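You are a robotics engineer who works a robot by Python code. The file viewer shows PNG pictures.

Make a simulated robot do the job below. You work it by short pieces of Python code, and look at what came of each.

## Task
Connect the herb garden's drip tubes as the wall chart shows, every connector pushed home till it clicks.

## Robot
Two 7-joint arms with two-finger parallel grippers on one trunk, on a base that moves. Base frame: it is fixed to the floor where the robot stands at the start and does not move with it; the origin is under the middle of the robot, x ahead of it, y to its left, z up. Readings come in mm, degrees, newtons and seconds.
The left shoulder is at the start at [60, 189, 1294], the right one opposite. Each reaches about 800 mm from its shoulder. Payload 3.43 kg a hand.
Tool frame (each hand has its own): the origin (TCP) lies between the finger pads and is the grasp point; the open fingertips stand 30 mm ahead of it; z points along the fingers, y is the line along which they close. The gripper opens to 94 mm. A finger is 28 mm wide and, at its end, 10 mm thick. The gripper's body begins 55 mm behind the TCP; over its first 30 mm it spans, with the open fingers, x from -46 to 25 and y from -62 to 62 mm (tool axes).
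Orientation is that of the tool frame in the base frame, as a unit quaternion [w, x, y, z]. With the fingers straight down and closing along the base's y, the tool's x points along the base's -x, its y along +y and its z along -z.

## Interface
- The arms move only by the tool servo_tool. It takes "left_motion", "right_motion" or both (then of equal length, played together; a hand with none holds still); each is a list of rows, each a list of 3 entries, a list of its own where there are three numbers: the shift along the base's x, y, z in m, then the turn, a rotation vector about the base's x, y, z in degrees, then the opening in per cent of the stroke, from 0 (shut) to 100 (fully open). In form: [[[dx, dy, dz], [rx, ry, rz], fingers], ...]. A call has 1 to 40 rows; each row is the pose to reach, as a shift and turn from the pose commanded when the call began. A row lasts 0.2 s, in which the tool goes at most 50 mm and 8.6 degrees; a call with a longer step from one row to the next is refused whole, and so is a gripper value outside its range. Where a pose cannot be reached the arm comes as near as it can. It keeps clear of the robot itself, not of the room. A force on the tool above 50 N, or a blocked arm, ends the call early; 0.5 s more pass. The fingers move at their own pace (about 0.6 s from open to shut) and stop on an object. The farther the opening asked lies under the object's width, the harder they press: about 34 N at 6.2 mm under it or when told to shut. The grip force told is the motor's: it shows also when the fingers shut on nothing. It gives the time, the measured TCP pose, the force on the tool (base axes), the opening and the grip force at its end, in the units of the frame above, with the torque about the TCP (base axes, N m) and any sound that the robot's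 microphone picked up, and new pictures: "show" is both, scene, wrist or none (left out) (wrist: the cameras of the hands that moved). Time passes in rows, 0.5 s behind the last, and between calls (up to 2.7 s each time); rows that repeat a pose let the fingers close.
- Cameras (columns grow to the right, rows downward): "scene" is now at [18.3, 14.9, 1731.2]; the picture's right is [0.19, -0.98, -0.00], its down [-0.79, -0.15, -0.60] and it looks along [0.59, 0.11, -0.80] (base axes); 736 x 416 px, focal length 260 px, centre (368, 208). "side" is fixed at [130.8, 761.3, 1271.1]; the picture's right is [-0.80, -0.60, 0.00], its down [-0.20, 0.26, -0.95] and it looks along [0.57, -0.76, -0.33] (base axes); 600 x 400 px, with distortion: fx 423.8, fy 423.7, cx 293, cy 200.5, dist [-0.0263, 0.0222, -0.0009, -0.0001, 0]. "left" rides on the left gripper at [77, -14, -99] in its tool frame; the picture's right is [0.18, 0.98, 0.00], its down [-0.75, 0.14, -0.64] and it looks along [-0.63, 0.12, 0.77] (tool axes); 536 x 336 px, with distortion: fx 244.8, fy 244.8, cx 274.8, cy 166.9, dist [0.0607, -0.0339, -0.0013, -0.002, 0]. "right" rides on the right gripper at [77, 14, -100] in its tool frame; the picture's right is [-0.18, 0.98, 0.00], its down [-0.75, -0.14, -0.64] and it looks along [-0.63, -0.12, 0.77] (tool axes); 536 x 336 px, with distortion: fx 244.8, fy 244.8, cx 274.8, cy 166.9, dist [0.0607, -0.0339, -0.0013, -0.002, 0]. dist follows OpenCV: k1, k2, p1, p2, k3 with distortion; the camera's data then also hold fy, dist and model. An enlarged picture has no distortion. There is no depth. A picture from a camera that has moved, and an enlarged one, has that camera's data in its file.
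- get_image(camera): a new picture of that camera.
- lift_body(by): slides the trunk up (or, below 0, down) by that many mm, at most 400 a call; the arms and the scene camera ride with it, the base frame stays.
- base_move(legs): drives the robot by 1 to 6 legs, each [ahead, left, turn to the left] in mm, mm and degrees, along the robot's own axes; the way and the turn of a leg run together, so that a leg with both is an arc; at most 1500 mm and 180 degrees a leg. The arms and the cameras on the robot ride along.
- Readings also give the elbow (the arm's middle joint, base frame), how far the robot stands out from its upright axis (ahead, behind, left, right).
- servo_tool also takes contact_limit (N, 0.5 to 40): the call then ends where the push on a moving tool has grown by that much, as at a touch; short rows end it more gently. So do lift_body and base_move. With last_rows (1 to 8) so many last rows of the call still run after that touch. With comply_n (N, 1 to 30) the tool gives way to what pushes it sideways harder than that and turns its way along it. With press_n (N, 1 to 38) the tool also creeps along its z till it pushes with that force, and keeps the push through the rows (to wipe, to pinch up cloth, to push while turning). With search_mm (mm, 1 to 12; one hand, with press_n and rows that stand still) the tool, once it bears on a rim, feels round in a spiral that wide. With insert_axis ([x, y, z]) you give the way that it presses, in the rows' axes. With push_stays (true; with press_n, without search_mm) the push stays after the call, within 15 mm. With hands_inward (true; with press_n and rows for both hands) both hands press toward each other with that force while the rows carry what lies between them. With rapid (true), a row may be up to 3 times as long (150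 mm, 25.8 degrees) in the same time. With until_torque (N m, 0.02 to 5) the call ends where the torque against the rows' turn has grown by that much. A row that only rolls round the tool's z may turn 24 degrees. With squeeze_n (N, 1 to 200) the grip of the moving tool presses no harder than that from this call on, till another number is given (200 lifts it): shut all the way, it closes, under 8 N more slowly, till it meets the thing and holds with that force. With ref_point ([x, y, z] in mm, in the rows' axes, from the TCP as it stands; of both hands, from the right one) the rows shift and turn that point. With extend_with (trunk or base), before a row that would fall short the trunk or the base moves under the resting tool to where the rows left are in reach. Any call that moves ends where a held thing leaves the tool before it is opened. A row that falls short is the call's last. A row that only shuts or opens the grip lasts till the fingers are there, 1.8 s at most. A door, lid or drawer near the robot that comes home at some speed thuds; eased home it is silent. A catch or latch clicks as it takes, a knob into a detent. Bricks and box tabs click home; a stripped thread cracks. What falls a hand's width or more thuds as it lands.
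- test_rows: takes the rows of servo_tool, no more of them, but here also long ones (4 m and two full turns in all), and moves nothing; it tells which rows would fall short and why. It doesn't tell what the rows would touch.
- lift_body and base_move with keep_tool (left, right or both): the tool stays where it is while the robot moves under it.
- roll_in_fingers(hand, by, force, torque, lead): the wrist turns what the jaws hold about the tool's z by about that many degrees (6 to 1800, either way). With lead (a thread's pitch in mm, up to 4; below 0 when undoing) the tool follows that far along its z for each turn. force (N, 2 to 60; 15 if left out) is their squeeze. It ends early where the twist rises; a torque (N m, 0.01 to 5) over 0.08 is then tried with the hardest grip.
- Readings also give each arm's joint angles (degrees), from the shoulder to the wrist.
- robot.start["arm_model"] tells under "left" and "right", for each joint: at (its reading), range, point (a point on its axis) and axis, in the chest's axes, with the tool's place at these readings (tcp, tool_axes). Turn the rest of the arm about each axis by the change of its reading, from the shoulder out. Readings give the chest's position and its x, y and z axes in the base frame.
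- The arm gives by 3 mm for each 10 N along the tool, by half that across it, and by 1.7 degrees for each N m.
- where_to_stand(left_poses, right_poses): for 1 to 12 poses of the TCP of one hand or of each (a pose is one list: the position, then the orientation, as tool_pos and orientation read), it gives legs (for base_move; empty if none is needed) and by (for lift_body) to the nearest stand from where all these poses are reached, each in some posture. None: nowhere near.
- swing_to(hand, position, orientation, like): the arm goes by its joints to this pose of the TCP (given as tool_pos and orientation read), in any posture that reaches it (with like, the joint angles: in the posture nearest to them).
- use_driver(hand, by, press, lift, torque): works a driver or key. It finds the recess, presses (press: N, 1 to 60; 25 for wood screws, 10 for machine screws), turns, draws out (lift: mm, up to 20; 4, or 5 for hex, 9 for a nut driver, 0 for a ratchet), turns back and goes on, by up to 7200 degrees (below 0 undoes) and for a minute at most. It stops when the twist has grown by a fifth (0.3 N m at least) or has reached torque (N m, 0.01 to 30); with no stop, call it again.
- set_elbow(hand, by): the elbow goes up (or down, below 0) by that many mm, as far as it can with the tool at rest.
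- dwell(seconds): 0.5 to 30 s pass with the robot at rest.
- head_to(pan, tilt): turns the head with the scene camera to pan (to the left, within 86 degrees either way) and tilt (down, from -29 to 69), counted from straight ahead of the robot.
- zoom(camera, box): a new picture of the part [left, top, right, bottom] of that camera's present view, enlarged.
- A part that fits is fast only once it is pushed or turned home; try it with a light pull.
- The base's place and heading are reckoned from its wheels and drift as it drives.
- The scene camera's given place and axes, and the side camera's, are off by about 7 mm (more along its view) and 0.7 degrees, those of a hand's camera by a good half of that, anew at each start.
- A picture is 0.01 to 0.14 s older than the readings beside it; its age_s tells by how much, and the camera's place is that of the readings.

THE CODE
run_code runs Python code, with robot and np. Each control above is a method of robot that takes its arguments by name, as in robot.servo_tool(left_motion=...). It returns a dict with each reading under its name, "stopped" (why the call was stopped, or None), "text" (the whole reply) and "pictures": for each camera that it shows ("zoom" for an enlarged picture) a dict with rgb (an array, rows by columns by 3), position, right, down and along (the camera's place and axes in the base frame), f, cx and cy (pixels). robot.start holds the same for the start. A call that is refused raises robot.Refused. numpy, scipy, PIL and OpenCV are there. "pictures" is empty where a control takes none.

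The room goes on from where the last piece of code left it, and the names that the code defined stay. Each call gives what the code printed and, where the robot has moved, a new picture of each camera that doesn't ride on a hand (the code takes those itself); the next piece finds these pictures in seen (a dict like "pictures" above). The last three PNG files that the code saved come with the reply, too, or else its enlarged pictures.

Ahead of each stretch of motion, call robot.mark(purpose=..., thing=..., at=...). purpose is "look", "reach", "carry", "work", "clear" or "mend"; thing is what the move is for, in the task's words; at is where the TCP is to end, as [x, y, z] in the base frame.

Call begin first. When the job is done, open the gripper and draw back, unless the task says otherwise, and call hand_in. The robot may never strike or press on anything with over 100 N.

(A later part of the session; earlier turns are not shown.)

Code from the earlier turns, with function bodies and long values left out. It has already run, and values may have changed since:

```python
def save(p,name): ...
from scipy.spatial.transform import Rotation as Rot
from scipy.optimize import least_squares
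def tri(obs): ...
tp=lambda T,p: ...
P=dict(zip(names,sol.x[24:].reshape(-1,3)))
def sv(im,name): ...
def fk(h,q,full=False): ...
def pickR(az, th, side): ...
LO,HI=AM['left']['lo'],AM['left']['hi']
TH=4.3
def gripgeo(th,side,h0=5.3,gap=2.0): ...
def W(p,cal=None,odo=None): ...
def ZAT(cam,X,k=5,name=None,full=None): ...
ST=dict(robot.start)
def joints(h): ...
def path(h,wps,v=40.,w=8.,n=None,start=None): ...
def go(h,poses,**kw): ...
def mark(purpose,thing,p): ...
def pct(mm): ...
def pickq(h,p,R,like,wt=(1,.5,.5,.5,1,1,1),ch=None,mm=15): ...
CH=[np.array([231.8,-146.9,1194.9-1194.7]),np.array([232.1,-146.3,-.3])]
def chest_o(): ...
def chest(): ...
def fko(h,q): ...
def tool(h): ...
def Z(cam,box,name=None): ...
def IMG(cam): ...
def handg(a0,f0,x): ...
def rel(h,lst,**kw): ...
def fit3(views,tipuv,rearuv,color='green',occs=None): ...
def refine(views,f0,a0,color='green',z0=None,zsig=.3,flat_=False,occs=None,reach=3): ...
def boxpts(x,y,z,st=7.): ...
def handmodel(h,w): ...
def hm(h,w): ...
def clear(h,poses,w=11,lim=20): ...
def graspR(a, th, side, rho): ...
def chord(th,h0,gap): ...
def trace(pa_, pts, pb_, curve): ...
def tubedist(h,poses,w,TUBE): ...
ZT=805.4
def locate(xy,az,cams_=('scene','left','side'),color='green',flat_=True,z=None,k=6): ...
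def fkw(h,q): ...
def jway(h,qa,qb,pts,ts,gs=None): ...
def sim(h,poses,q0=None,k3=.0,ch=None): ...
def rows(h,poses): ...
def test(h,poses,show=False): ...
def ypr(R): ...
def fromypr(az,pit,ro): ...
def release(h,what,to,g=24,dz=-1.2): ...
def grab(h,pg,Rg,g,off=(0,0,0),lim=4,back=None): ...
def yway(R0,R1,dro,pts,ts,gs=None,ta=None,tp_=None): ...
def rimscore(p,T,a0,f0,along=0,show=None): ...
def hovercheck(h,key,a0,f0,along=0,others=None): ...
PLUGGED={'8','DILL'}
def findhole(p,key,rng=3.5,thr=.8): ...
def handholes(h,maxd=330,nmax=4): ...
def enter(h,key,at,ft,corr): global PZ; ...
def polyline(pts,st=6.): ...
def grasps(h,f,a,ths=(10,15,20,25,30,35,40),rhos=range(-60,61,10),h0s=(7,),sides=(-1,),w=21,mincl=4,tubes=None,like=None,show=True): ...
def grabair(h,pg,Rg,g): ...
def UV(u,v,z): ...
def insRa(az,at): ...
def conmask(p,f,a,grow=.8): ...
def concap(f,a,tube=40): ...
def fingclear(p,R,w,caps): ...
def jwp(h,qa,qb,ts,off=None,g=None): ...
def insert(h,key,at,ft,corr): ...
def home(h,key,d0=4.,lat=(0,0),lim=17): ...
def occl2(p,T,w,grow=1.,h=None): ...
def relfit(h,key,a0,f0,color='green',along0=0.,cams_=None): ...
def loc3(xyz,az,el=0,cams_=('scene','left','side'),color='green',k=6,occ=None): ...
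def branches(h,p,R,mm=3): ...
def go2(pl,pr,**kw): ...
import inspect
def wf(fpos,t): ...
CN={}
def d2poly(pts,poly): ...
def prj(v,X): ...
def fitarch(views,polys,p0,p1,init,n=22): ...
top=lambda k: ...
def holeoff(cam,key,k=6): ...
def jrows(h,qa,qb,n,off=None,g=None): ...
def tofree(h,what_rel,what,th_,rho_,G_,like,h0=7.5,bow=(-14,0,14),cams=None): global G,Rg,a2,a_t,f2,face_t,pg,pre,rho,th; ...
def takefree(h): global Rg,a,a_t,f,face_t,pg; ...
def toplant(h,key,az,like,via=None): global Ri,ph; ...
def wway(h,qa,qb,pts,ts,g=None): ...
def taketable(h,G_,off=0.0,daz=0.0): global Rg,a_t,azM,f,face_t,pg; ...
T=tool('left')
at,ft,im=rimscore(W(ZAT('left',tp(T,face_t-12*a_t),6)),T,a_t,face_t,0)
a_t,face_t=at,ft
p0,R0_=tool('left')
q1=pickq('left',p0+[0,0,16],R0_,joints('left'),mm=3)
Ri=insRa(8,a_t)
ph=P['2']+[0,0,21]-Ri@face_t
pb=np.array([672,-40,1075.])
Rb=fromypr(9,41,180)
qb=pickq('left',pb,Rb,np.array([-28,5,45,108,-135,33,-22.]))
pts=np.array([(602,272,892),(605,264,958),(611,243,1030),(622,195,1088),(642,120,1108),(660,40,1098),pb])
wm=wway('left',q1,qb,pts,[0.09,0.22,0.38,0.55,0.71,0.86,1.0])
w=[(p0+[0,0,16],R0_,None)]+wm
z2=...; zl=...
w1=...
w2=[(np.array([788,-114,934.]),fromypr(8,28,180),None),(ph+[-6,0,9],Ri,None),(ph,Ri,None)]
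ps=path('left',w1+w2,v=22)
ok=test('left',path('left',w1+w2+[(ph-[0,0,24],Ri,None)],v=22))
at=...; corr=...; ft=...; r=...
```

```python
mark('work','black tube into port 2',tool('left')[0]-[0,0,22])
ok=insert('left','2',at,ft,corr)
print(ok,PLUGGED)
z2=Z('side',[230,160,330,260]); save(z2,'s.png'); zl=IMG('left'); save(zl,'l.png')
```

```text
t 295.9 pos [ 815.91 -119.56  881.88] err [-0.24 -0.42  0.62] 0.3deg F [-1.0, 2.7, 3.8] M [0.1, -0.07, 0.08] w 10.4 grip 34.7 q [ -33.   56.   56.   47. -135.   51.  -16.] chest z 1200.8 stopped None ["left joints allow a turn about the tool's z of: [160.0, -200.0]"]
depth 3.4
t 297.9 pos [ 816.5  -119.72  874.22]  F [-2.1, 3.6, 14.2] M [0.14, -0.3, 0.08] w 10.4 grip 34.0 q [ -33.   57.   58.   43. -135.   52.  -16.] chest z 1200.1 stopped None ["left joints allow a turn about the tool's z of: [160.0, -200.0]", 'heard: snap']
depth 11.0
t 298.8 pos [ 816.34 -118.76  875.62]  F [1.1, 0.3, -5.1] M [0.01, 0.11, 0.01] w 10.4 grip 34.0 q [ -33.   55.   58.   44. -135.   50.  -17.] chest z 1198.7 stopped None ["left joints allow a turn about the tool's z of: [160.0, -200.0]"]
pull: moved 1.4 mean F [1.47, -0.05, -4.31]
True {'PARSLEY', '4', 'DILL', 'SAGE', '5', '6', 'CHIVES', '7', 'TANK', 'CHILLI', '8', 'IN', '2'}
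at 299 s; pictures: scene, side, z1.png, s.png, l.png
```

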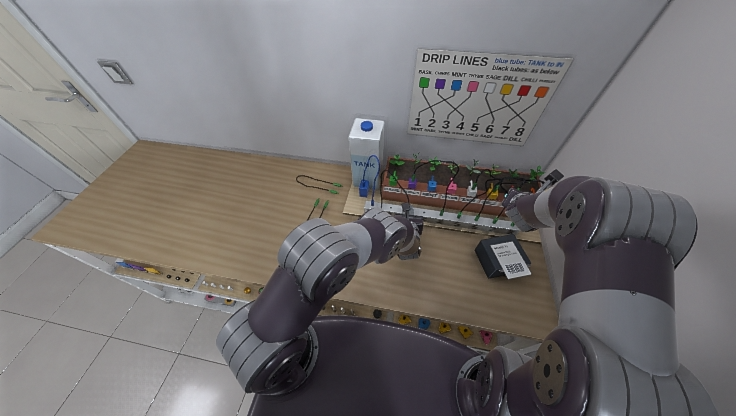

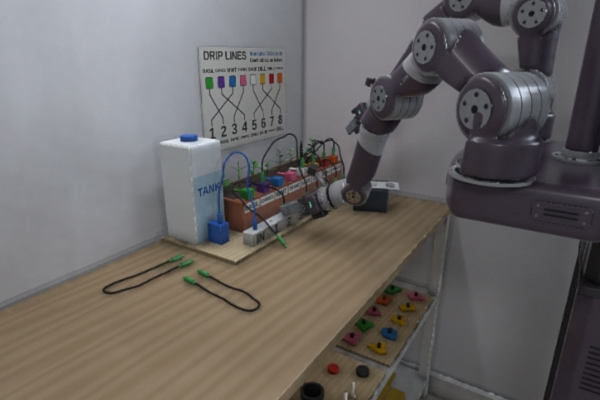

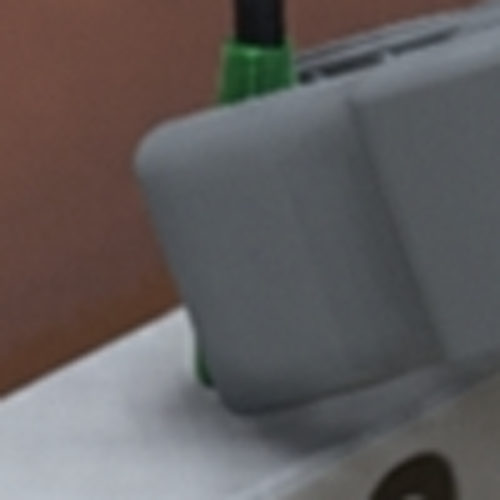

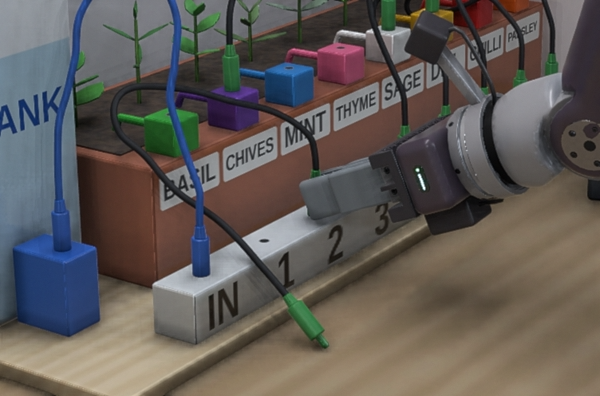

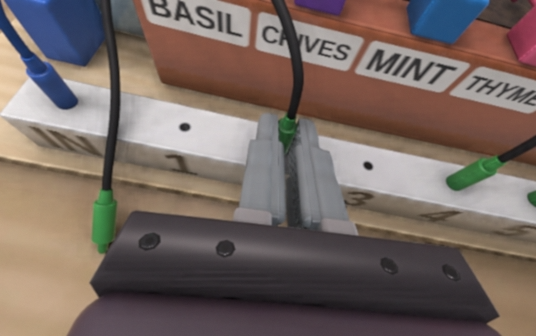

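```python
zd=W(z2); wl_=W(zl)
tip=tri([(wl_,103,253),(zd,327,347)]); rear=tri([(wl_,106,190),(zd,286,296)]); print(tip,rear)
d=tip[0]-rear[0]; d/=np.linalg.norm(d)
f,a=loc3((tip[0]+rear[0])/2,np.degrees(np.arctan2(d[1],d[0])),np.degrees(np.arcsin(d[2])),('side','left'))[:2]
print(joints('left'))
BLUE=polyline([top('IN'),P['IN']+[3,0,70],P['IN']+[22,5,110],P['IN']+[40,12,160],P['IN']+[60,30,195],P['TANK']+[0,-5,140],top('TANK')],5)
for th_ in (15,20,25):
  a_,f_=gripgeo(th_,-1,7.5,2)
  for rho in range(-30,16,10):
    Rg=graspR(a,th_,-1,rho); pg=f-Rg@f_
    print(th_,rho,ypr(Rg).round(0),clear('left',[(pg,Rg,None)],19,12),round(float(tubedist('left',[(pg,Rg,None)],19,BLUE))),branches('left',pg,Rg))
  for az in (5,10,15,20):
    Ri=insRa(az,a_); pi_=P['BASIL']-Ri@f_; print('   BASIL',az,round(float(tubedist('left',[(pi_,Ri,None),(pi_+[0,0,25],Ri,None)],19,BLUE))),branches('left',pi_,Ri))
```

```text
(array([760.38, -22.8 , 800.78]), [0.9, 0.9]) (array([792.92, -20.08, 829.96]), [1.2, 1.2])
face [768.15 -22.31 809.85] axis [-0.74 -0.04 -0.67] az -176.6 el -42.0 shifts [[-1.0, -2.3], [-0.1, 0.2]] n [120, 120] err 0.06
[ -32.8   55.4   58.4   44.3 -134.7   50.3  -16.6]
15 -30 [  56.   53. -142.] {'tip/board': 10.3, 'tip/table': 4.1} 68 [[-28, 59, 44, 43, 120, -43, 91], [-28, 59, 44, 43, -60, 43, -89]]
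15 -20 [  42.   58. -151.] {'tip/table': 6.4} 60 [[-24, 54, 44, 55, 109, -30, 97], [-24, 54, 44, 55, -71, 30, -83]]
15 -10 [  24.   62. -164.] {'tip/table': 8.8} 52 [[-20, 48, 48, 60, 94, -18, 106], [-20, 48, 48, 60, -86, 18, -74]]
15 0 [  3.  63. 180.] {'tip/table': 11.3} 45 [[-15, 47, 47, 65, 49, -8, 143], [-15, 47, 47, 65, -131, 8, -37]]
15 10 [-17.  62. 164.] {'tip/table': 8.8} 39 [[-9, 50, 41, 72, -31, -11, -144], [-9, 50, 41, 72, 149, 11, 36]]
   BASIL 5 24 [[-19, 52, 52, 49, 25, -50, 169], [-19, 48, 66, 32, -152, 45, -15]]
   BASIL 10 32 [[-21, 55, 47, 51, 34, -52, 165], [-21, 50, 68, 26, -141, 44, -22]]
   BASIL 15 39 [[-24, 56, 48, 46, 44, -51, 159], [-24, 56, 48, 46, -136, 51, -21]]
   BASIL 20 47 [[-26, 58, 48, 41, 54, -52, 153], [-26, 56, 55, 33, -124, 50, -30]]
20 -30 [  62.   56. -138.] {'tip/board': 10.2, 'tip/table': 5.6} 59 [[-26, 61, 42, 41, 129, -45, 82], [-26, 61, 42, 41, -51, 45, -98]]
20 -20 [  47.   62. -147.] {'tip/table': 8.0} 50 [[-23, 55, 41, 54, 123, -30, 83], [-23, 55, 41, 54, -57, 30, -97]]
20 -10 [  27.   66. -161.] {'tip/table': 10.5} 41 [[-19, 50, 45, 58, 120, -18, 80], [-19, 50, 45, 58, -60, 18, -100]]
20 0 [  3.  68. 180.] {} 35 [[-14, 49, 43, 64, 117, -5, 75], [-14, 49, 43, 64, -63, 5, -105]]
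20 10 [-21.  66. 161.] {'tip/table': 10.5} 28 [[-9, 47, 47, 62, -101, -7, -75], [-9, 47, 47, 62, 79, 7, 105]]
   BASIL 5 28 [[-19, 51, 47, 55, 26, -45, 168], [-19, 51, 47, 55, -154, 45, -12]]
   BASIL 10 36 [[-21, 51, 51, 49, 37, -44, 161], [-21, 51, 51, 49, -143, 44, -19]]
   BASIL 15 43 [[-23, 54, 44, 52, 46, -47, 157], [-23, 54, 44, 52, -134, 47, -23]]
   BASIL 20 51 [[-25, 56, 44, 47, 56, -48, 151], [-25, 56, 44, 47, -124, 48, -29]]
25 -30 [  68.   60. -132.] {'tip/board': 10.1, 'tip/table': 7.0} 48 [[-25, 61, 46, 31, 139, -50, 71], [-25, 63, 38, 40, -43, 47, -107]]
25 -20 [  54.   66. -141.] {'tip/table': 9.6} 39 [[-22, 54, 47, 43, 139, -35, 66], [-22, 54, 47, 43, -41, 35, -114]]
25 -10 [  32.   71. -157.] {} 30 [[-18, 52, 41, 57, 140, -21, 59], [-18, 52, 41, 57, -40, 21, -121]]
25 0 [  3.  73. 180.] {} 24 [[-13, 57, 26, 73, 154, -8, 38], [-13, 47, 49, 54, -15, 14, -153]]
25 10 [-26.  71. 157.] {} 17 [[-9, 50, 43, 61, -144, -11, -32], [-9, 50, 43, 61, 36, 11, 148]]
   BASIL 5 32 [[-18, 47, 49, 53, 29, -37, 164], [-18, 47, 49, 53, -151, 37, -16]]
   BASIL 10 39 [[-21, 50, 44, 55, 39, -39, 160], [-21, 50, 44, 55, -141, 39, -20]]
   BASIL 15 45 [[-23, 51, 47, 49, 51, -40, 152], [-23, 51, 47, 49, -129, 40, -28]]
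   BASIL 20 52 [[-25, 52, 48, 44, 62, -42, 145], [-25, 52, 48, 44, -118, 42, -35]]
at 299 s; pictures: fit.png
```

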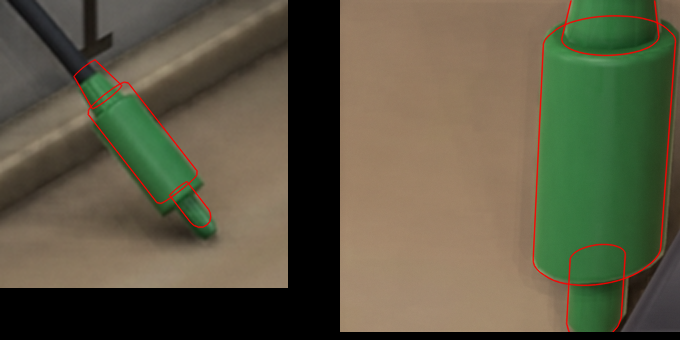

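```python
f=f+np.array([0,0,-1.2])
print(tofree('left','black tube','free end of the tube from port 2',18,-10,19,[-20,49,46,60,-72,18,-88]))
```

```text
[ -34.7    46.77   83.81   19.42 -126.88   45.4   -25.8 ] [-20.32  43.3   47.2   64.   -70.79  17.73 -88.48]
10 rows; min margin 3 min |j6| 16 err 0.0 end [-19.  57.  28.  74. -86.  16. -74.]
every row is in reach
{'tip/manifold': 8.2} [77.0, 77.7, 68.4, 57.7, 50.8, 44.4, 34.8, 23.9, 18.6]
t 299.7 pos [ 815.6  -119.59  876.22]  F [1.1, -0.6, 0.4] M [-0.02, -0.05, -0.04] w 19.2 grip 0.1 q [ -33.   56.   58.   44. -135.   51.  -17.] chest z 1200.3 stopped None ["left joints allow a turn about the tool's z of: [160.0, -200.0]"]
t 302.0 pos [760.51 -32.37 868.14] err [ 1.37 -0.48 -0.8 ] 0.4deg F [-0.7, -0.4, -0.8] M [-0.05, 0.04, -0.01] w 19.2 grip 0.1 q [-20.  48.  36.  74. -82.  17. -77.] chest z 1202.2 stopped None ["left joints allow a turn about the tool's z of: [110.0, -300.0]"]
face [767.7  -22.34 808.21] axis [-0.74 -0.05 -0.67] az -176.4 el -42.2 shifts [[-0.0, 0.0], [-0.5, -0.7]] n [108, 120] err 0.06
[-0.44 -0.02 -0.44] [-0.74 -0.05 -0.67]
True
at 302 s; pictures: scene, side, fit.png
```

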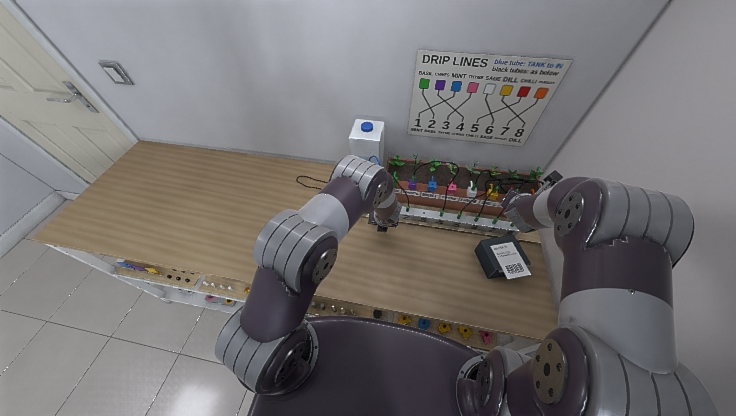

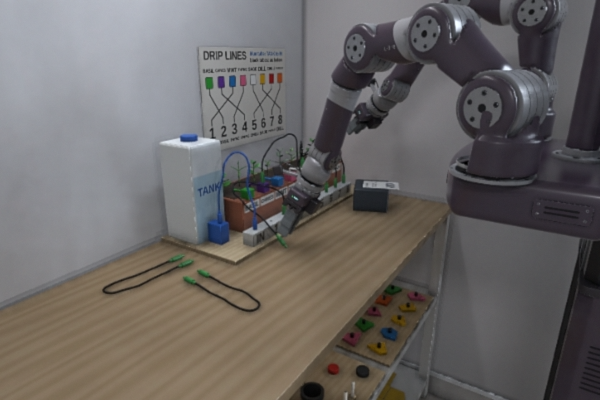

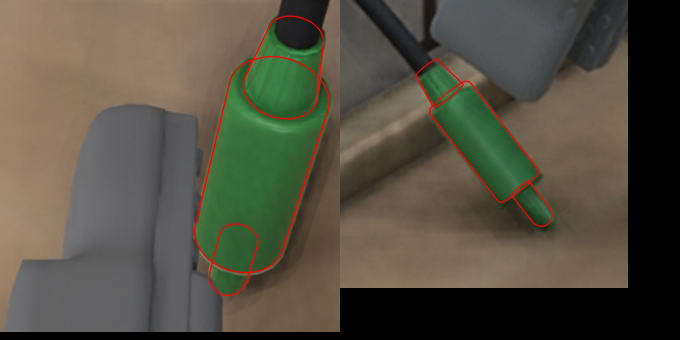

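```python
takefree('left')
ps,ok=toplant('left','BASIL',11,[-21,50,48,52,-141,44,-20])
db=tubedist('left',ps,12,BLUE); print(db)
if ok and db>15 and 9.5<r['left_width']<11.5 or True and ok and db>15:
    mark('carry','free end of the tube from port 2 to BASIL',ph)
    r=go('left',ps)
    at,ft,corr=relfit('left','BASIL',a_t,face_t)
    print(at,ft,corr)
```

```text
t 304.2 pos [768.53 -26.17 842.71] err [-0.9   0.47 -0.51] 0.2deg F [-0.9, -0.4, -0.4] M [0.02, -0.01, -0.02] w 10.6 grip 34.0 q [-19.  53.  36.  68. -84.  17. -76.] chest z 1202.2 stopped None ["left joints allow a turn about the tool's z of: [110.0, -300.0]"]
rim fit [[181.9, 1.5, -2.0], [181.1, 1.5, -1.5], [180.8, 1.3, -2.0]]
[-0.96  0.    0.28] [-15.26   0.    32.56] [-0.95  0.    0.31] [-15.55   0.    31.71]
[ -23.82   29.14   84.39   31.97 -137.07   45.63  -23.69]
13 rows; min margin 2 min |j6| 18 err 0.0 end [ -22.   53.   53.   44. -142.   49.  -18.]
every row is in reach
{'tip/table': 17.9} [[757.0, -79.0, 810.0], [760.0, -80.0, 829.0], [765.0, -83.0, 851.0], [771.0, -87.0, 871.0], [781.0, -91.0, 893.0], [795.0, -95.0, 915.0], [813.0, -99.0, 932.0], [834.0, -104.0, 944.0], [860.0, -108.0, 952.0], [882.0, -110.0, 950.0], [900.0, -112.0, 944.0], [908.0, -112.0, 938.0]]
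44.13530466559718
t 307.0 pos [886.68 -49.38 972.52] err [-0.88 -0.33  0.98] 0.5deg F [0.1, -0.2, -0.4] M [0.03, -0.02, 0.03] w 10.6 grip 34.3 q [ -22.   43.   66.   35. -139.   45.  -24.] chest z 1199.1 stopped None ["left joints allow a turn about the tool's z of: [150.0, -210.0]"]
rim fit [[186.0, -0.5, -0.5], [185.4, -0.3, 2.5], [185.0, -0.2, 3.0]]
holes [] views [('side', False, 24), ('scene', True, 35)]
tool corr [1.46 1.19 0.53] [-0.01  0.    0.  ] along -0.0 | tip-hole [ 0.6   1.15 12.31] axis [ 0.01  0.01 -1.  ]
[-0.96  0.    0.3 ] [-15.24   0.    32.49] [1.46 1.19 0.52]
at 307 s; pictures: scene, side, z1.png
```

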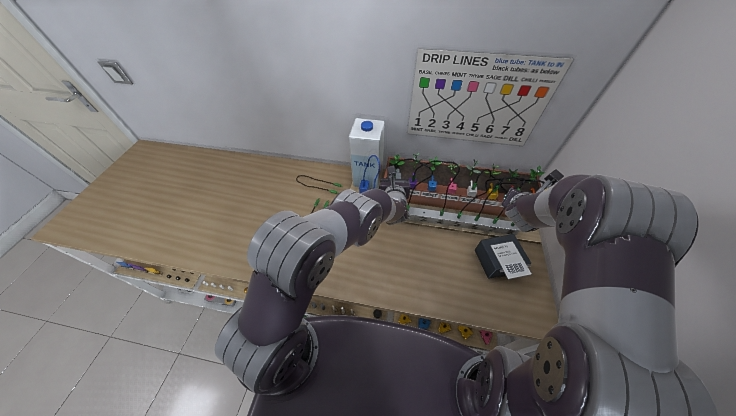

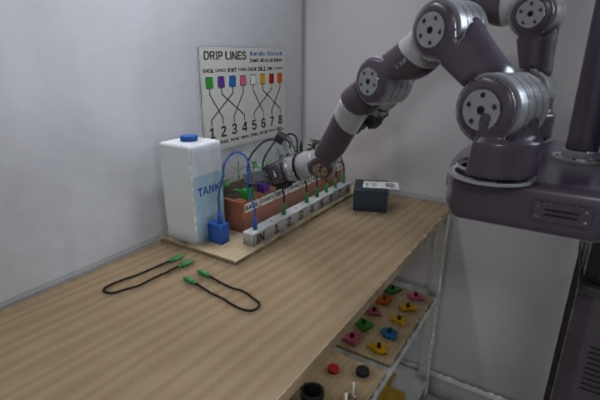

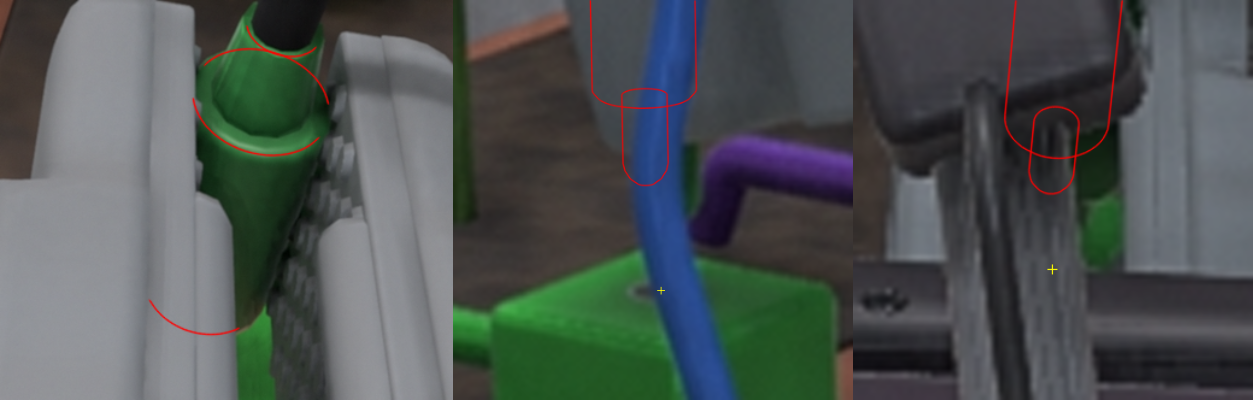

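```python
corr=np.array([-1.0,-0.5,-2.0])
mark('work','black tube into BASIL',tool('left')[0]-[0,0,20])
ok=insert('left','BASIL',at,ft,corr)
print(ok,PLUGGED)
v1=ZAT('side',P['BASIL']+[0,0,6],14); save(v1,'s.png')
```

```text
t 308.7 pos [889.57 -47.52 959.72] err [0.51 0.91 0.58] 0.3deg F [-0.3, -1.2, 3.2] M [0.01, -0.09, -0.01] w 10.6 grip 33.9 q [ -22.   46.   65.   34. -139.   43.  -23.] chest z 1199.2 stopped None ["left joints allow a turn about the tool's z of: [160.0, -210.0]"]
depth 3.4
t 310.7 pos [889.96 -47.74 951.61]  F [-4.3, 0.7, 14.0] M [0.09, -0.2, 0.08] w 10.6 grip 33.7 q [ -22.   49.   64.   32. -140.   44.  -22.] chest z 1198.9 stopped None ["left joints allow a turn about the tool's z of: [160.0, -200.0]", 'heard: snap']
depth 11.5
t 311.6 pos [889.78 -48.23 952.22]  F [-4.3, 1.8, 1.0] M [0.06, -0.01, 0.03] w 10.6 grip 33.3 q [ -22.   48.   64.   34. -139.   43.  -23.] chest z 1199.1 stopped None ["left joints allow a turn about the tool's z of: [160.0, -210.0]"]
pull: moved 0.6 mean F [-2.47, 1.31, 1.13]
True {'PARSLEY', '4', 'DILL', 'BASIL', 'SAGE', '5', '6', 'CHIVES', '7', 'TANK', 'CHILLI', '8', 'IN', '2'}
at 312 s; pictures: scene, side, z1.png, s.png
```

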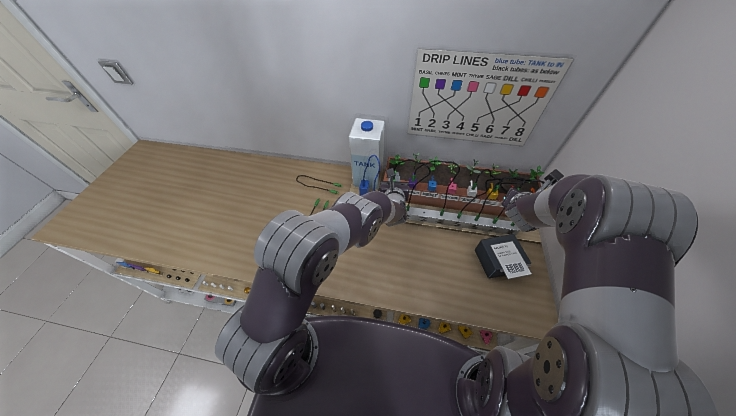

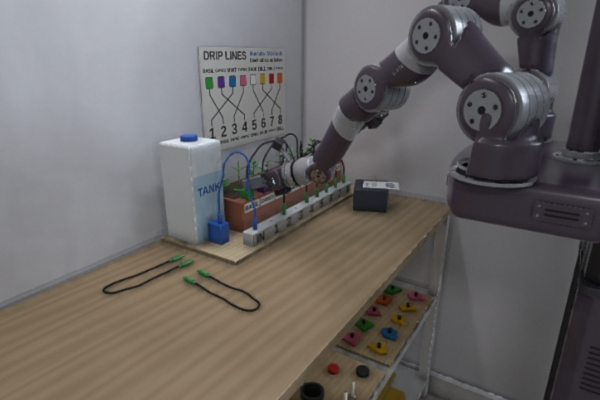

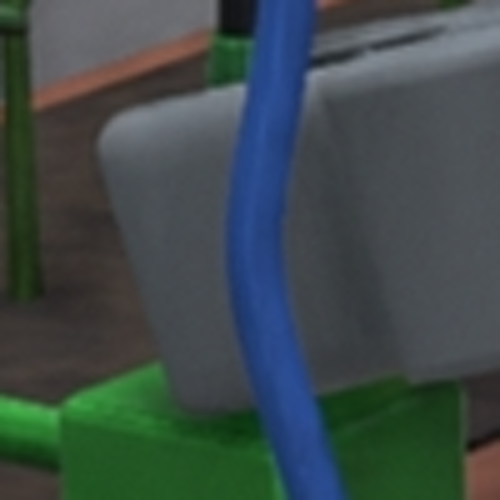

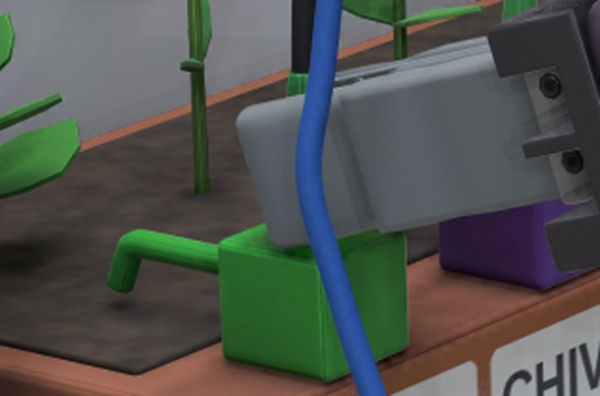

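```python
r=rel('left',[([0,0,1.6],0),([0,0,1.6],0)])
CN['B1']=locate([821,208],0,('scene','side')); CN['B2']=locate([822,248],0,('scene','side'))
CN['A2']=locate([892,201],-92,('scene','side')); CN['A1']=locate([932,198],-92,('scene','side'))
print(chest(), CH[-1] if isinstance(CH,list) else CH)
for nm in ('B1','B2'):
  f_,a_=CN[nm]; az=np.degrees(np.arctan2(a_[1],a_[0]))
  for th_ in (20,25):
    aa,ff=gripgeo(th_,-1,5.2,2); Rg=pickR(az,th_,-1); pg=np.array([f_[0],f_[1],ZT])-Rg@ff
    print(nm,th_,pg.round(0),branches('left',pg,Rg))
```

```text
t 312.1 pos [889.48 -47.44 952.79]  F [-1.1, -0.4, -2.9] M [-0.05, 0.08, -0.05] w 10.6 grip 33.8 q [ -21.   47.   64.   34. -139.   43.  -23.] chest z 1200.1 stopped None ["left joints allow a turn about the tool's z of: [160.0, -210.0]"]
face [833.44 205.68 805.32] axis [ 1.   -0.03 -0.  ] az -1.9 el -0.1 shifts [[-0.4, -0.5], [0.2, -0.8]] n [120, 120] err 0.08
face [834.82 245.72 805.28] axis [ 1.   -0.03 -0.  ] az -1.8 el -0.2 shifts [[-0.4, -0.6], [0.2, -0.8]] n [120, 120] err 0.09
face [890.32 185.96 805.28] axis [-0.07 -1.   -0.01] az -94.2 el -0.4 shifts [[-0.2, -0.1], [0.2, -0.4]] n [120, 120] err 0.07
face [930.18 182.51 805.34] axis [-0.08 -1.   -0.  ] az -94.3 el -0.1 shifts [[-0.2, -0.1], [0.2, -0.6]] n [120, 120] err 0.06
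[ 236.16 -149.07 1200.21    4.34] [ 233.8 -147.5   -0.6]
B1 20 [808. 207. 833.] [[16, 61, 39, 41, -160, -22, 140], [16, 59, 47, 32, 18, 24, -37]]
B1 25 [806. 207. 833.] [[16, 58, 45, 42, -143, -16, 123], [16, 58, 45, 42, 37, 16, -57]]
B2 20 [809. 247. 833.] [[20, 66, 34, 38, -160, -25, 137], [20, 64, 47, 21, 17, 31, -39]]
B2 25 [807. 247. 833.] [[21, 61, 47, 30, -150, -22, 127], [21, 61, 47, 30, 30, 22, -53]]
at 312 s; pictures: scene, side, fit.png
```

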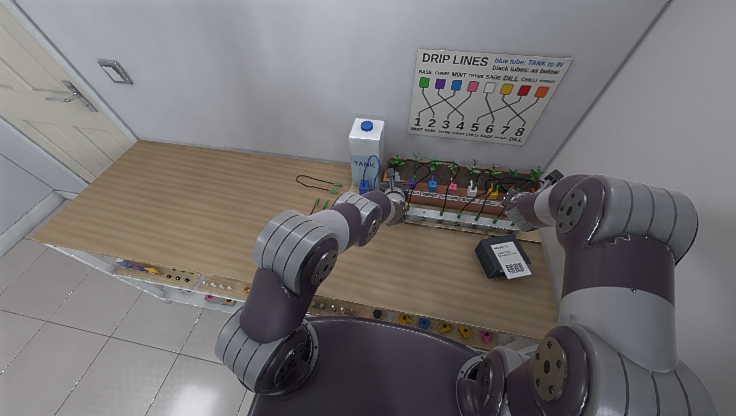

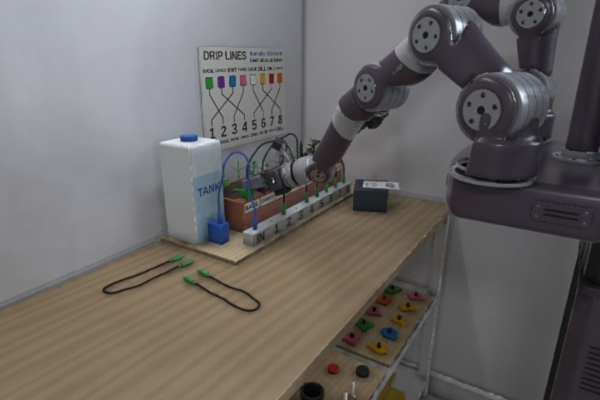

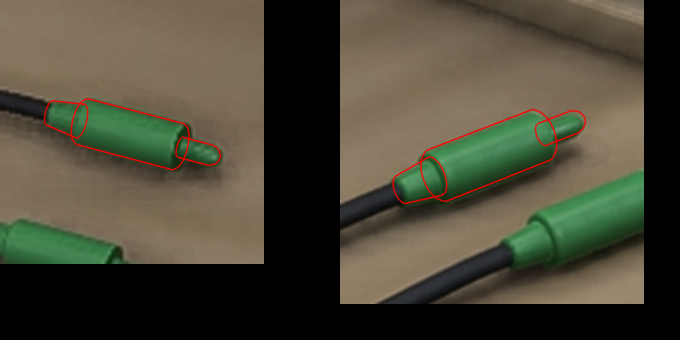

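```python
c0=np.array(chest(),float)
fA,aA=CN['A2']; azA=np.degrees(np.arctan2(aA[1],aA[0]))
def reachable(h,p,R,ch):
    best=None
    for q0 in ([15,70,20,30,-150,-40,40],[15,70,20,30,20,40,-130],[15,70,20,30,-90,-40,0]):
        def F(q):
            pp,RR=fkw(h,q,ch) if fkw.__code__.co_argcount>2 else None
            return np.r_[pp-p,300*Rot.from_matrix(RR.T@R).as_rotvec()]
        s=least_squares(F,np.array(q0,float),bounds=(LO+[0,0,0,10,3,3,3],HI-3))
        e=np.linalg.norm(s.fun)
        if best is None or e<best[0]: best=(e,s.x.round(0))
    return best
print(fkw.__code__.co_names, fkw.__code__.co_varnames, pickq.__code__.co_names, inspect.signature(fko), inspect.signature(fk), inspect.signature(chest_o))
```

```text
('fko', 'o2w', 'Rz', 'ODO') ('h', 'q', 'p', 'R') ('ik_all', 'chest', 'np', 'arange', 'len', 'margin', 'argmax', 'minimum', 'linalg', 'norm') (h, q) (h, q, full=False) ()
at 312 s; pictures: none, as the robot has not moved
```

```python
UVd=lambda du,dv: np.array([np.cos(np.radians(TH))*du-np.sin(np.radians(TH))*dv,np.sin(np.radians(TH))*du+np.cos(np.radians(TH))*dv,0])
import time
for th_,mis in ((15,0),(25,0),(20,20)):
  aa,ff=gripgeo(th_,-1,5.2,2); Rg=pickR(azA+mis,th_,-1); pg=np.array([fA[0],fA[1],ZT])-Rg@ff
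  for dz in (0,-100,-200):
    row=[]
    for dv in (0,100,200,300):
        b=branches('left',pg-UVd(0,dv)-[0,0,dz],Rg)
        row.append(b[0][3] if b else None)
    print(th_,mis,dz,row)
```

```text
15 0 0 [None, None, None, None]
15 0 -100 [None, None, None, None]
15 0 -200 [None, None, None, None]
25 0 0 [None, None, None, None]
25 0 -100 [None, None, None, None]
25 0 -200 [None, None, None, None]
20 20 0 [None, None, None, None]
20 20 -100 [None, None, None, None]
20 20 -200 [None, None, None, None]
at 312 s; pictures: none, as the robot has not moved
```

```python
f,a=CN['B1']; azM=np.degrees(np.arctan2(a[1],a[0])); f=np.array([f[0],f[1],ZT])
th=25; G=19
a_t,face_t=gripgeo(th,-1,5.2,2); Rg=pickR(azM,th,-1); pg=f-Rg@face_t; pre=pg+[0,0,35]
p0,Rc=tool('left'); p1=p0-Rc[:,2]*30; p2=p0-Rc[:,2]*95+[0,4,4]
qa=pickq('left',p2,Rc,joints('left'),mm=3); pe=pre+[-4,-4,28]
qb=pickq('left',pe,Rg,np.array([16,50,45,50,37,16,-57.]),mm=3); print(qa,qb)
ts=np.linspace(0,1,9)[1:]
pts=[p2+(pe-p2)*t+np.array([-55,0,8])*np.sin(np.pi*t**0.9) for t in ts]
for mode in ('wway','yway'):
    wm=wway('left',qa,qb,pts,ts,pct(G)) if mode=='wway' else [(x[0],x[1],pct(G)) for x in yway(Rc,Rg,-180,pts,ts)]
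    wm[-1]=(pe,Rg,pct(G))
    w=[(p1,Rc,pct(G)),(p2,Rc,pct(G))]+wm+[(pre,Rg,pct(G))]
    ps=path('left',w,v=30); print(mode,[ypr(x[1]).round(0).tolist() for x in wm]); ok=test('left',ps+[(pg,Rg,pct(G))],True); print(clear('left',ps,G),[round(float(tubedist('left',[x],18,BLUE))) for x in ps])
```

```text
[ -27.62   21.81   83.14   48.05 -136.48   50.99  -18.98] [ 16.09  47.28  40.25  56.47  36.61  15.65 -56.04]
wway [[24.0, 28.0, 175.0], [37.0, 38.0, 168.0], [49.0, 50.0, 158.0], [55.0, 62.0, 142.0], [49.0, 72.0, 114.0], [21.0, 76.0, 64.0], [-0.0, 71.0, 22.0], [-2.0, 65.0, 0.0]]
29 rows; min margin 1 min |j6| 13 err 0.0 end [ 16.  61.  34.  52.  46.  13. -66.]
[ -22.   45.   65.   38. -140.   45.  -21.]
[ -26.   29.   73.   52. -139.   52.  -17.]
[ -29.   23.   73.   61. -127.   51.  -18.]
[ -28.   23.   65.   67. -112.   47.  -19.]
[-25.  26.  56.  73. -98.  42. -20.]
[-21.  29.  49.  77. -86.  38. -20.]
[-16.  32.  41.  79. -73.  33. -22.]
[-11.  36.  35.  81. -59.  28. -25.]
[ -5.  39.  29.  82. -45.  24. -29.]
[  0.  43.  24.  82. -29.  20. -35.]
[  6.  47.  21.  81.  -9.  17. -44.]
[ 10.  49.  22.  78.  12.  15. -53.]
[ 14.  50.  26.  71.  31.  14. -60.]
[ 16.  53.  31.  62.  43.  14. -63.]
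[ 16.  61.  34.  52.  46.  13. -66.]
every row is in reach
{'tip/blocks': 7.3} [47, 50, 70, 87, 91, 93, 92, 87, 83, 82, 81, 79, 78, 80, 79, 79, 84, 92, 95, 102, 108, 113, 120, 122, 128, 131, 130, 129]
yway [[9.0, 24.0, 157.0], [8.0, 30.0, 135.0], [6.0, 35.0, 112.0], [4.0, 41.0, 90.0], [3.0, 47.0, 67.0], [1.0, 53.0, 45.0], [-0.0, 59.0, 22.0], [-2.0, 65.0, 0.0]]
29 rows; min margin 0 min |j6| 4 err 491.2 end [  16.   74.    3.   76. -110.  -10.   90.]
[ -22.   45.   65.   38. -140.   45.  -21.]
[ -26.   30.   73.   52. -139.   52.  -17.]
[ -27.   21.   78.   59. -139.   52.   -7.]
[ -22.   15.   81.   63. -146.   48.   12.]
[ -18.   12.   81.   69. -152.   45.   31.]
[ -13.   11.   79.   73. -159.   41.   49.]
[  -7.   10.   79.   73. -164.   36.   67.]
[  -2.    7.   83.   68. -164.   28.   85.]
[   2.    3.   95.   53. -164.   16.  106.]
[   6.  -13.   95.   32. -119.   -5.   54.]
[ 10.  15.  88.  41. -94.  -8.  39.]
[ 12.  31.  59.  60. -84.  -9.  42.]
[ 15.  53.  19.  82. -89.  -9.  60.]
[  16.   69.   -4.   86. -118.  -11.   98.]
[  16.   74.    3.   76. -110.  -10.   90.]
left hand would fall short: row 15, 16, 17, 18, 19, 20, 21, 22 (row 15: joint 3, 5 at its end (1 is at the shoulder); short by 15.0 mm and 8.0 degrees; another posture of the arm reaches the last pose; with extend_with the robot looks for a place from which the rows are in reach)
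{'tip/blocks': 7.3} [47, 50, 69, 86, 89, 88, 89, 92, 94, 93, 94, 94, 93, 93, 95, 98, 103, 110, 115, 117, 120, 124, 129, 128, 131, 133, 130, 129]
at 312 s; pictures: scene, side
```

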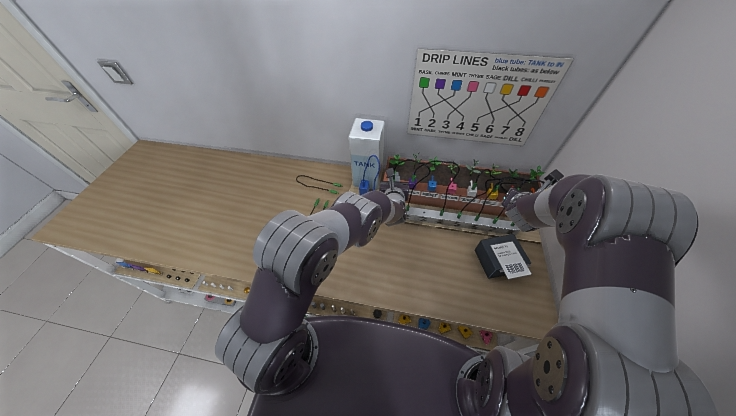

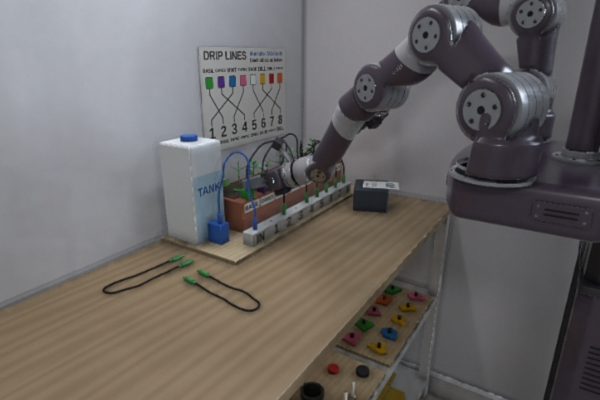

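```python
wm=wway('left',qa,qb,pts,ts,pct(G)); wm[-1]=(pe,Rg,pct(G))
w=[(p1,Rc,pct(G)),(p2,Rc,pct(G))]+wm+[(pre,Rg,pct(G))]
release('left','black tube',p1,g=G,dz=-0.8)
mark('reach','black tube for port 1',pg)
r=go('left',path('left',w,v=30))
f2,a2=locate(f[:2]-13*a[:2],azM,('scene','left','side'))[:2]
print(f2-f,np.degrees(np.arctan2(a2[1],a2[0]))-azM)
z1=Z('scene',[355,140,495,230]); save(z1,'s.png'); z2=Z('side',[235,125,335,235]); save(z2,'s2.png')
```

```text
t 312.9 pos [888.99 -48.11 953.41]  F [-0.5, 0.2, 0.1] M [0.02, -0.02, -0.03] w 18.5 grip 0.0 q [ -21.   47.   64.   34. -139.   44.  -23.] chest z 1200.2 stopped None ["left joints allow a turn about the tool's z of: [160.0, -210.0]"]
t 319.1 pos [807.31 207.6  869.02] err [1.22 0.98 0.71] 0.3deg F [0.8, -0.3, 0.8] M [-0.01, 0.0, 0.0] w 18.5 grip 0.1 q [ 16.  51.  45.  46.  34.  17. -53.] chest z 1198.8 stopped None ["left joints allow a turn about the tool's z of: [130.0, -250.0]"]
face [833.61 206.32 805.46] axis [ 1.   -0.04  0.  ] az -2.2 el 0.1 shifts [[-0.9, -0.3], [-0.2, -0.6], [-0.3, -0.8]] n [120, 105, 120] err 0.08
[0.17 0.64 0.06] -0.2265929351518623
at 319 s; pictures: scene, side, fit.png, s.png, s2.png
```

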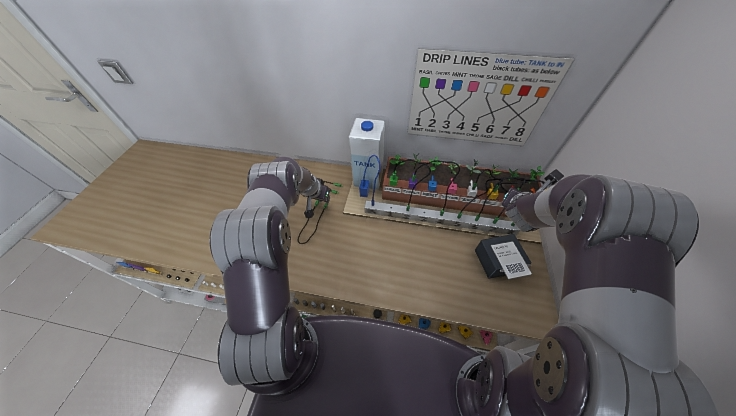

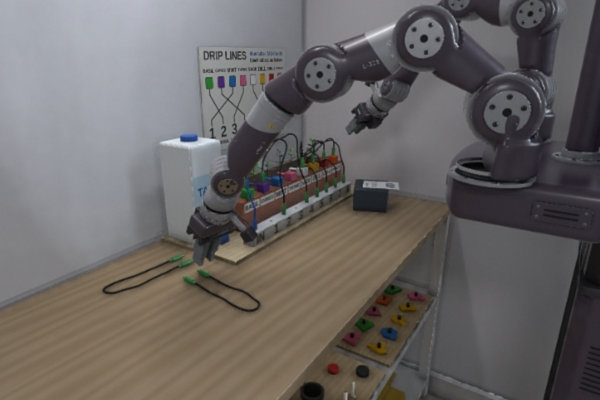

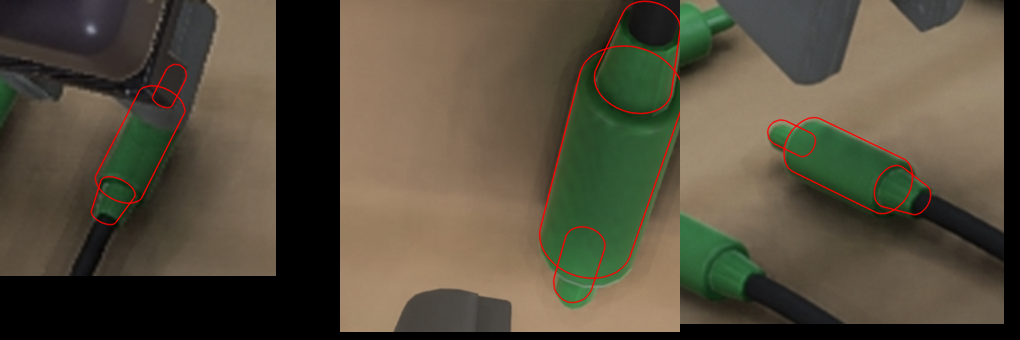

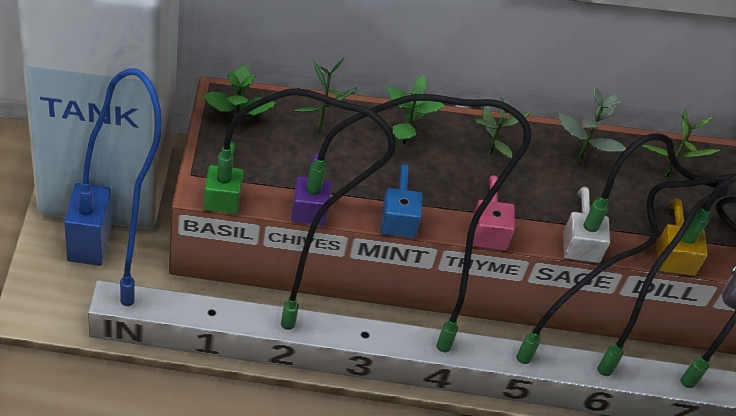

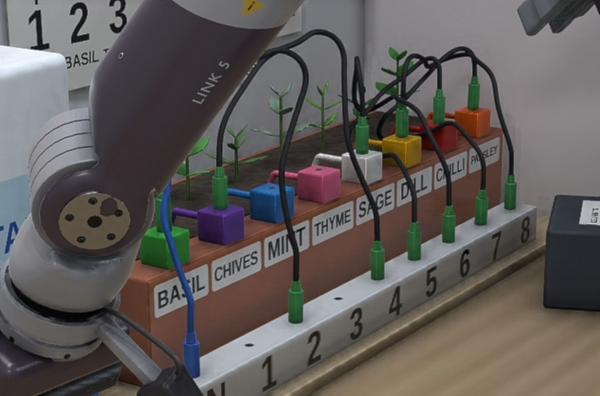

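```python
def taketable(h,G_,off=0.0,daz=0.0,dz=0.5):
    global f,azM,Rg,pg,a_t,face_t
    f=np.array([f2[0],f2[1],ZT]); azM=np.degrees(np.arctan2(a2[1],a2[0]))+daz
    Rg=pickR(azM,th,-1); pg=f-Rg@face_t+off*Rg[:,1]+[0,0,dz]
    rr=grab(h,pg,Rg,G_)
    if ST.get(h+'_width',0)>13: rel(h,[([0,0,0.2],0)])
    T=tool(h)
    at,ft,im=rimscore(W(ZAT(h,tp(T,face_t-12*a_t),6)),T,a_t,face_t,0)
    print(at,ft,a_t,face_t); sv(im,'z1.png'); a_t,face_t=at,ft
print([k for k in ST][:8])
taketable('left',G)
p0,R0_=tool('left'); q1=pickq('left',p0+[0,0,16],R0_,joints('left'),mm=3)
for az in (-25,-30,-35,-40):
    Ri=insRa(az,a_t); ph=P['1']+[0,0,21]-Ri@face_t; print(az,branches('left',ph-[0,0,21],Ri),round(float(tubedist('left',[(ph-[0,0,21],Ri,None),(ph,Ri,None)],19,BLUE))))
pb=np.array([705,-20,1072.]); Rb=fromypr(-30,38,180); print(branches('left',pb,Rb))
```

```text
['stopped', 'text', 'clock', 'left_tool_pos', 'left_orientation', 'left_ft_force', 'left_moment', 'left_width']
t 322.2 pos [806.14 207.9  834.01] err [-0.13  0.54  0.2 ] 0.3deg F [0.2, 0.5, 3.5] M [0.04, -0.02, -0.01] w 10.5 grip 33.7 q [ 17.  56.  47.  40.  38.  16. -58.] chest z 1198.8 stopped None ["left joints allow a turn about the tool's z of: [130.0, -270.0]"]
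rim fit [[155.7, -0.2, 0.0], [155.6, -0.3, -0.5], [153.4, -0.2, -0.5]]
[-0.91  0.    0.42] [-13.14   0.    36.57] [-0.91  0.    0.42] [-13.01   0.    36.86]
-25 [[-6, 45, 85, 23, -34, -41, -164], [-6, 45, 80, 31, 148, 44, 14]] 35
-30 [[-3, 46, 81, 25, -43, -44, -160], [-3, 46, 81, 25, 137, 44, 20]] 31
-35 [[-1, 50, 70, 36, -50, -48, -160], [-1, 55, 55, 52, 134, 52, 14]] 25
-40 [[1, 56, 55, 48, -56, -52, -161], [1, 56, 55, 48, 124, 52, 19]] 21
[[-1, 5, 43, 111, -48, -36, -160], [-1, 5, 43, 111, 132, 36, 20]]
at 322 s; pictures: scene, side, z1.png
```

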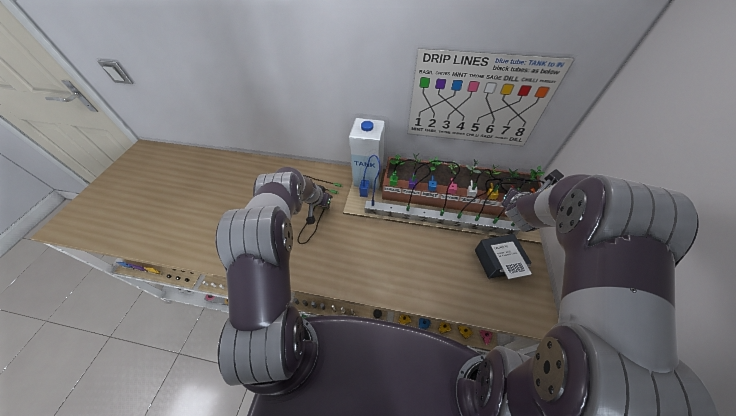

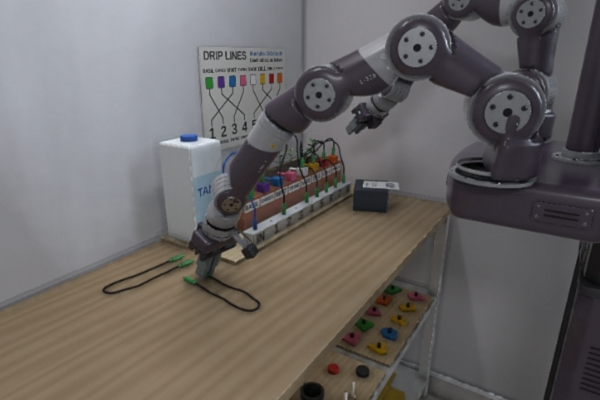

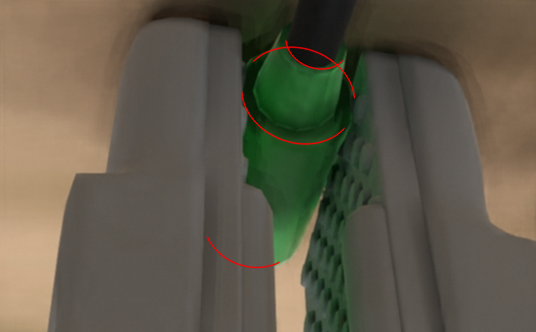

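```python
Ri=insRa(-32,a_t); ph=P['1']+[0,0,21]-Ri@face_t
pb=np.array([690,-30,1078.]); Rb=fromypr(-32,38,180)
qb=pickq('left',pb,Rb,np.array([-1,5,43,111,-48,-36,-160.]),mm=3); print(qb)
pts=np.array([(792,206,890),(762,200,955),(724,182,1025),(688,145,1082),(668,90,1105),(672,28,1100),pb])
wm=wway('left',q1,qb,pts,[0.09,0.22,0.38,0.55,0.71,0.86,1.0]); wm[-1]=(pb,Rb,None)
w=[(p0+[0,0,16],R0_,None)]+wm
ps=path('left',w,v=30); ok=test('left',ps,True); print([ypr(x[1]).round(0).tolist() for x in wm])
if ok:
    mark('carry','black tube to port 1',ph)
    r=go('left',ps)
    z2=Z('side',[200,120,360,280]); zl=IMG('left'); save(z2,'s.png'); save(zl,'l.png')
```

```text
[  -1.82    1.66   44.49  112.85  -49.19  -36.15 -159.87]
28 rows; min margin 11 min |j6| 0 err 0.1 end [  -2.    3.   43.  114.  -49.  -37. -161.]
[ 17.  55.  45.  43.  37.  16. -57.]
[ 16.  46.  46.  53.  30.  13. -64.]
[ 15.  36.  48.  62.  23.   9. -72.]
[ 14.  27.  48.  73.  14.   5. -78.]
[ 14.  18.  48.  83.   4.   1. -83.]
[ 13.  12.  44.  94.   2.  -4. -95.]
[  12.    6.   41.  104.   -3.   -9. -104.]
[  11.    1.   40.  112.   -8.  -13. -114.]
[  10.   -4.   39.  118.  -15.  -18. -121.]
[   8.   -7.   39.  122.  -21.  -22. -129.]
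[   5.   -6.   39.  124.  -27.  -26. -137.]
[   3.   -5.   40.  123.  -33.  -29. -145.]
[   1.   -3.   41.  120.  -40.  -33. -152.]
[  -1.    2.   42.  116.  -47.  -36. -159.]
every row is in reach
[[6.0, 65.0, 25.0], [15.0, 63.0, 59.0], [18.0, 56.0, 92.0], [12.0, 48.0, 121.0], [-0.0, 43.0, 145.0], [-16.0, 40.0, 164.0], [-32.0, 38.0, 180.0]]
t 328.4 pos [ 689.81  -31.28 1075.78] err [-0.19 -1.28 -2.22] 0.4deg F [-0.6, 0.2, 0.5] M [0.01, 0.02, -0.01] w 10.5 grip 33.7 q [  -2.   -8.   60.  103.  -54.  -33. -153.] chest z 1202.2 stopped None ["left joints allow a turn about the tool's z of: [30.0, -340.0]"]
at 331 s; pictures: scene, side, s.png, l.png
```

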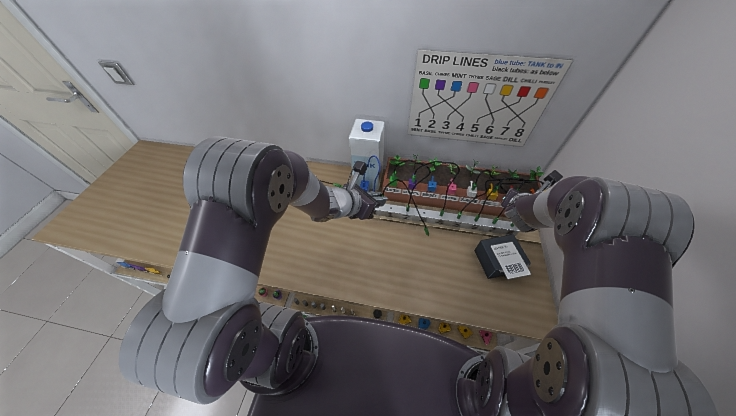

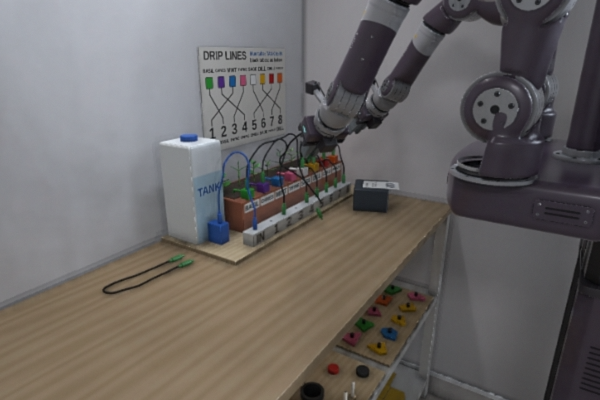

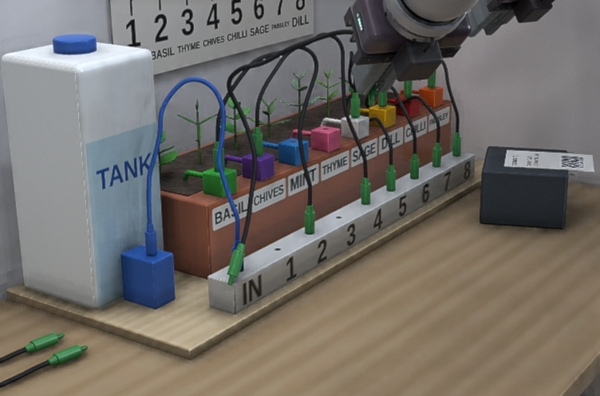

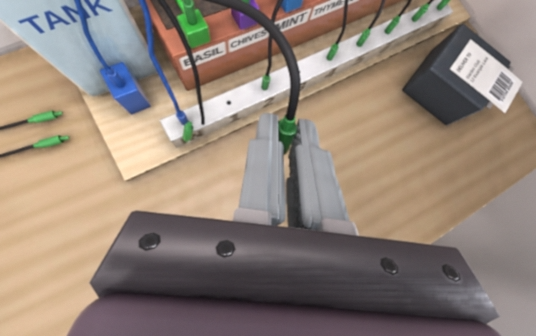

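```python
z2=Z('side',[200,120,360,280]); zl=IMG('left'); z1=Z('scene',[350,150,470,250]); save(z2,'s.png'); save(zl,'l.png'); save(z1,'s1.png')
```

```text
at 335 s; pictures: s.png, l.png, s1.png
```

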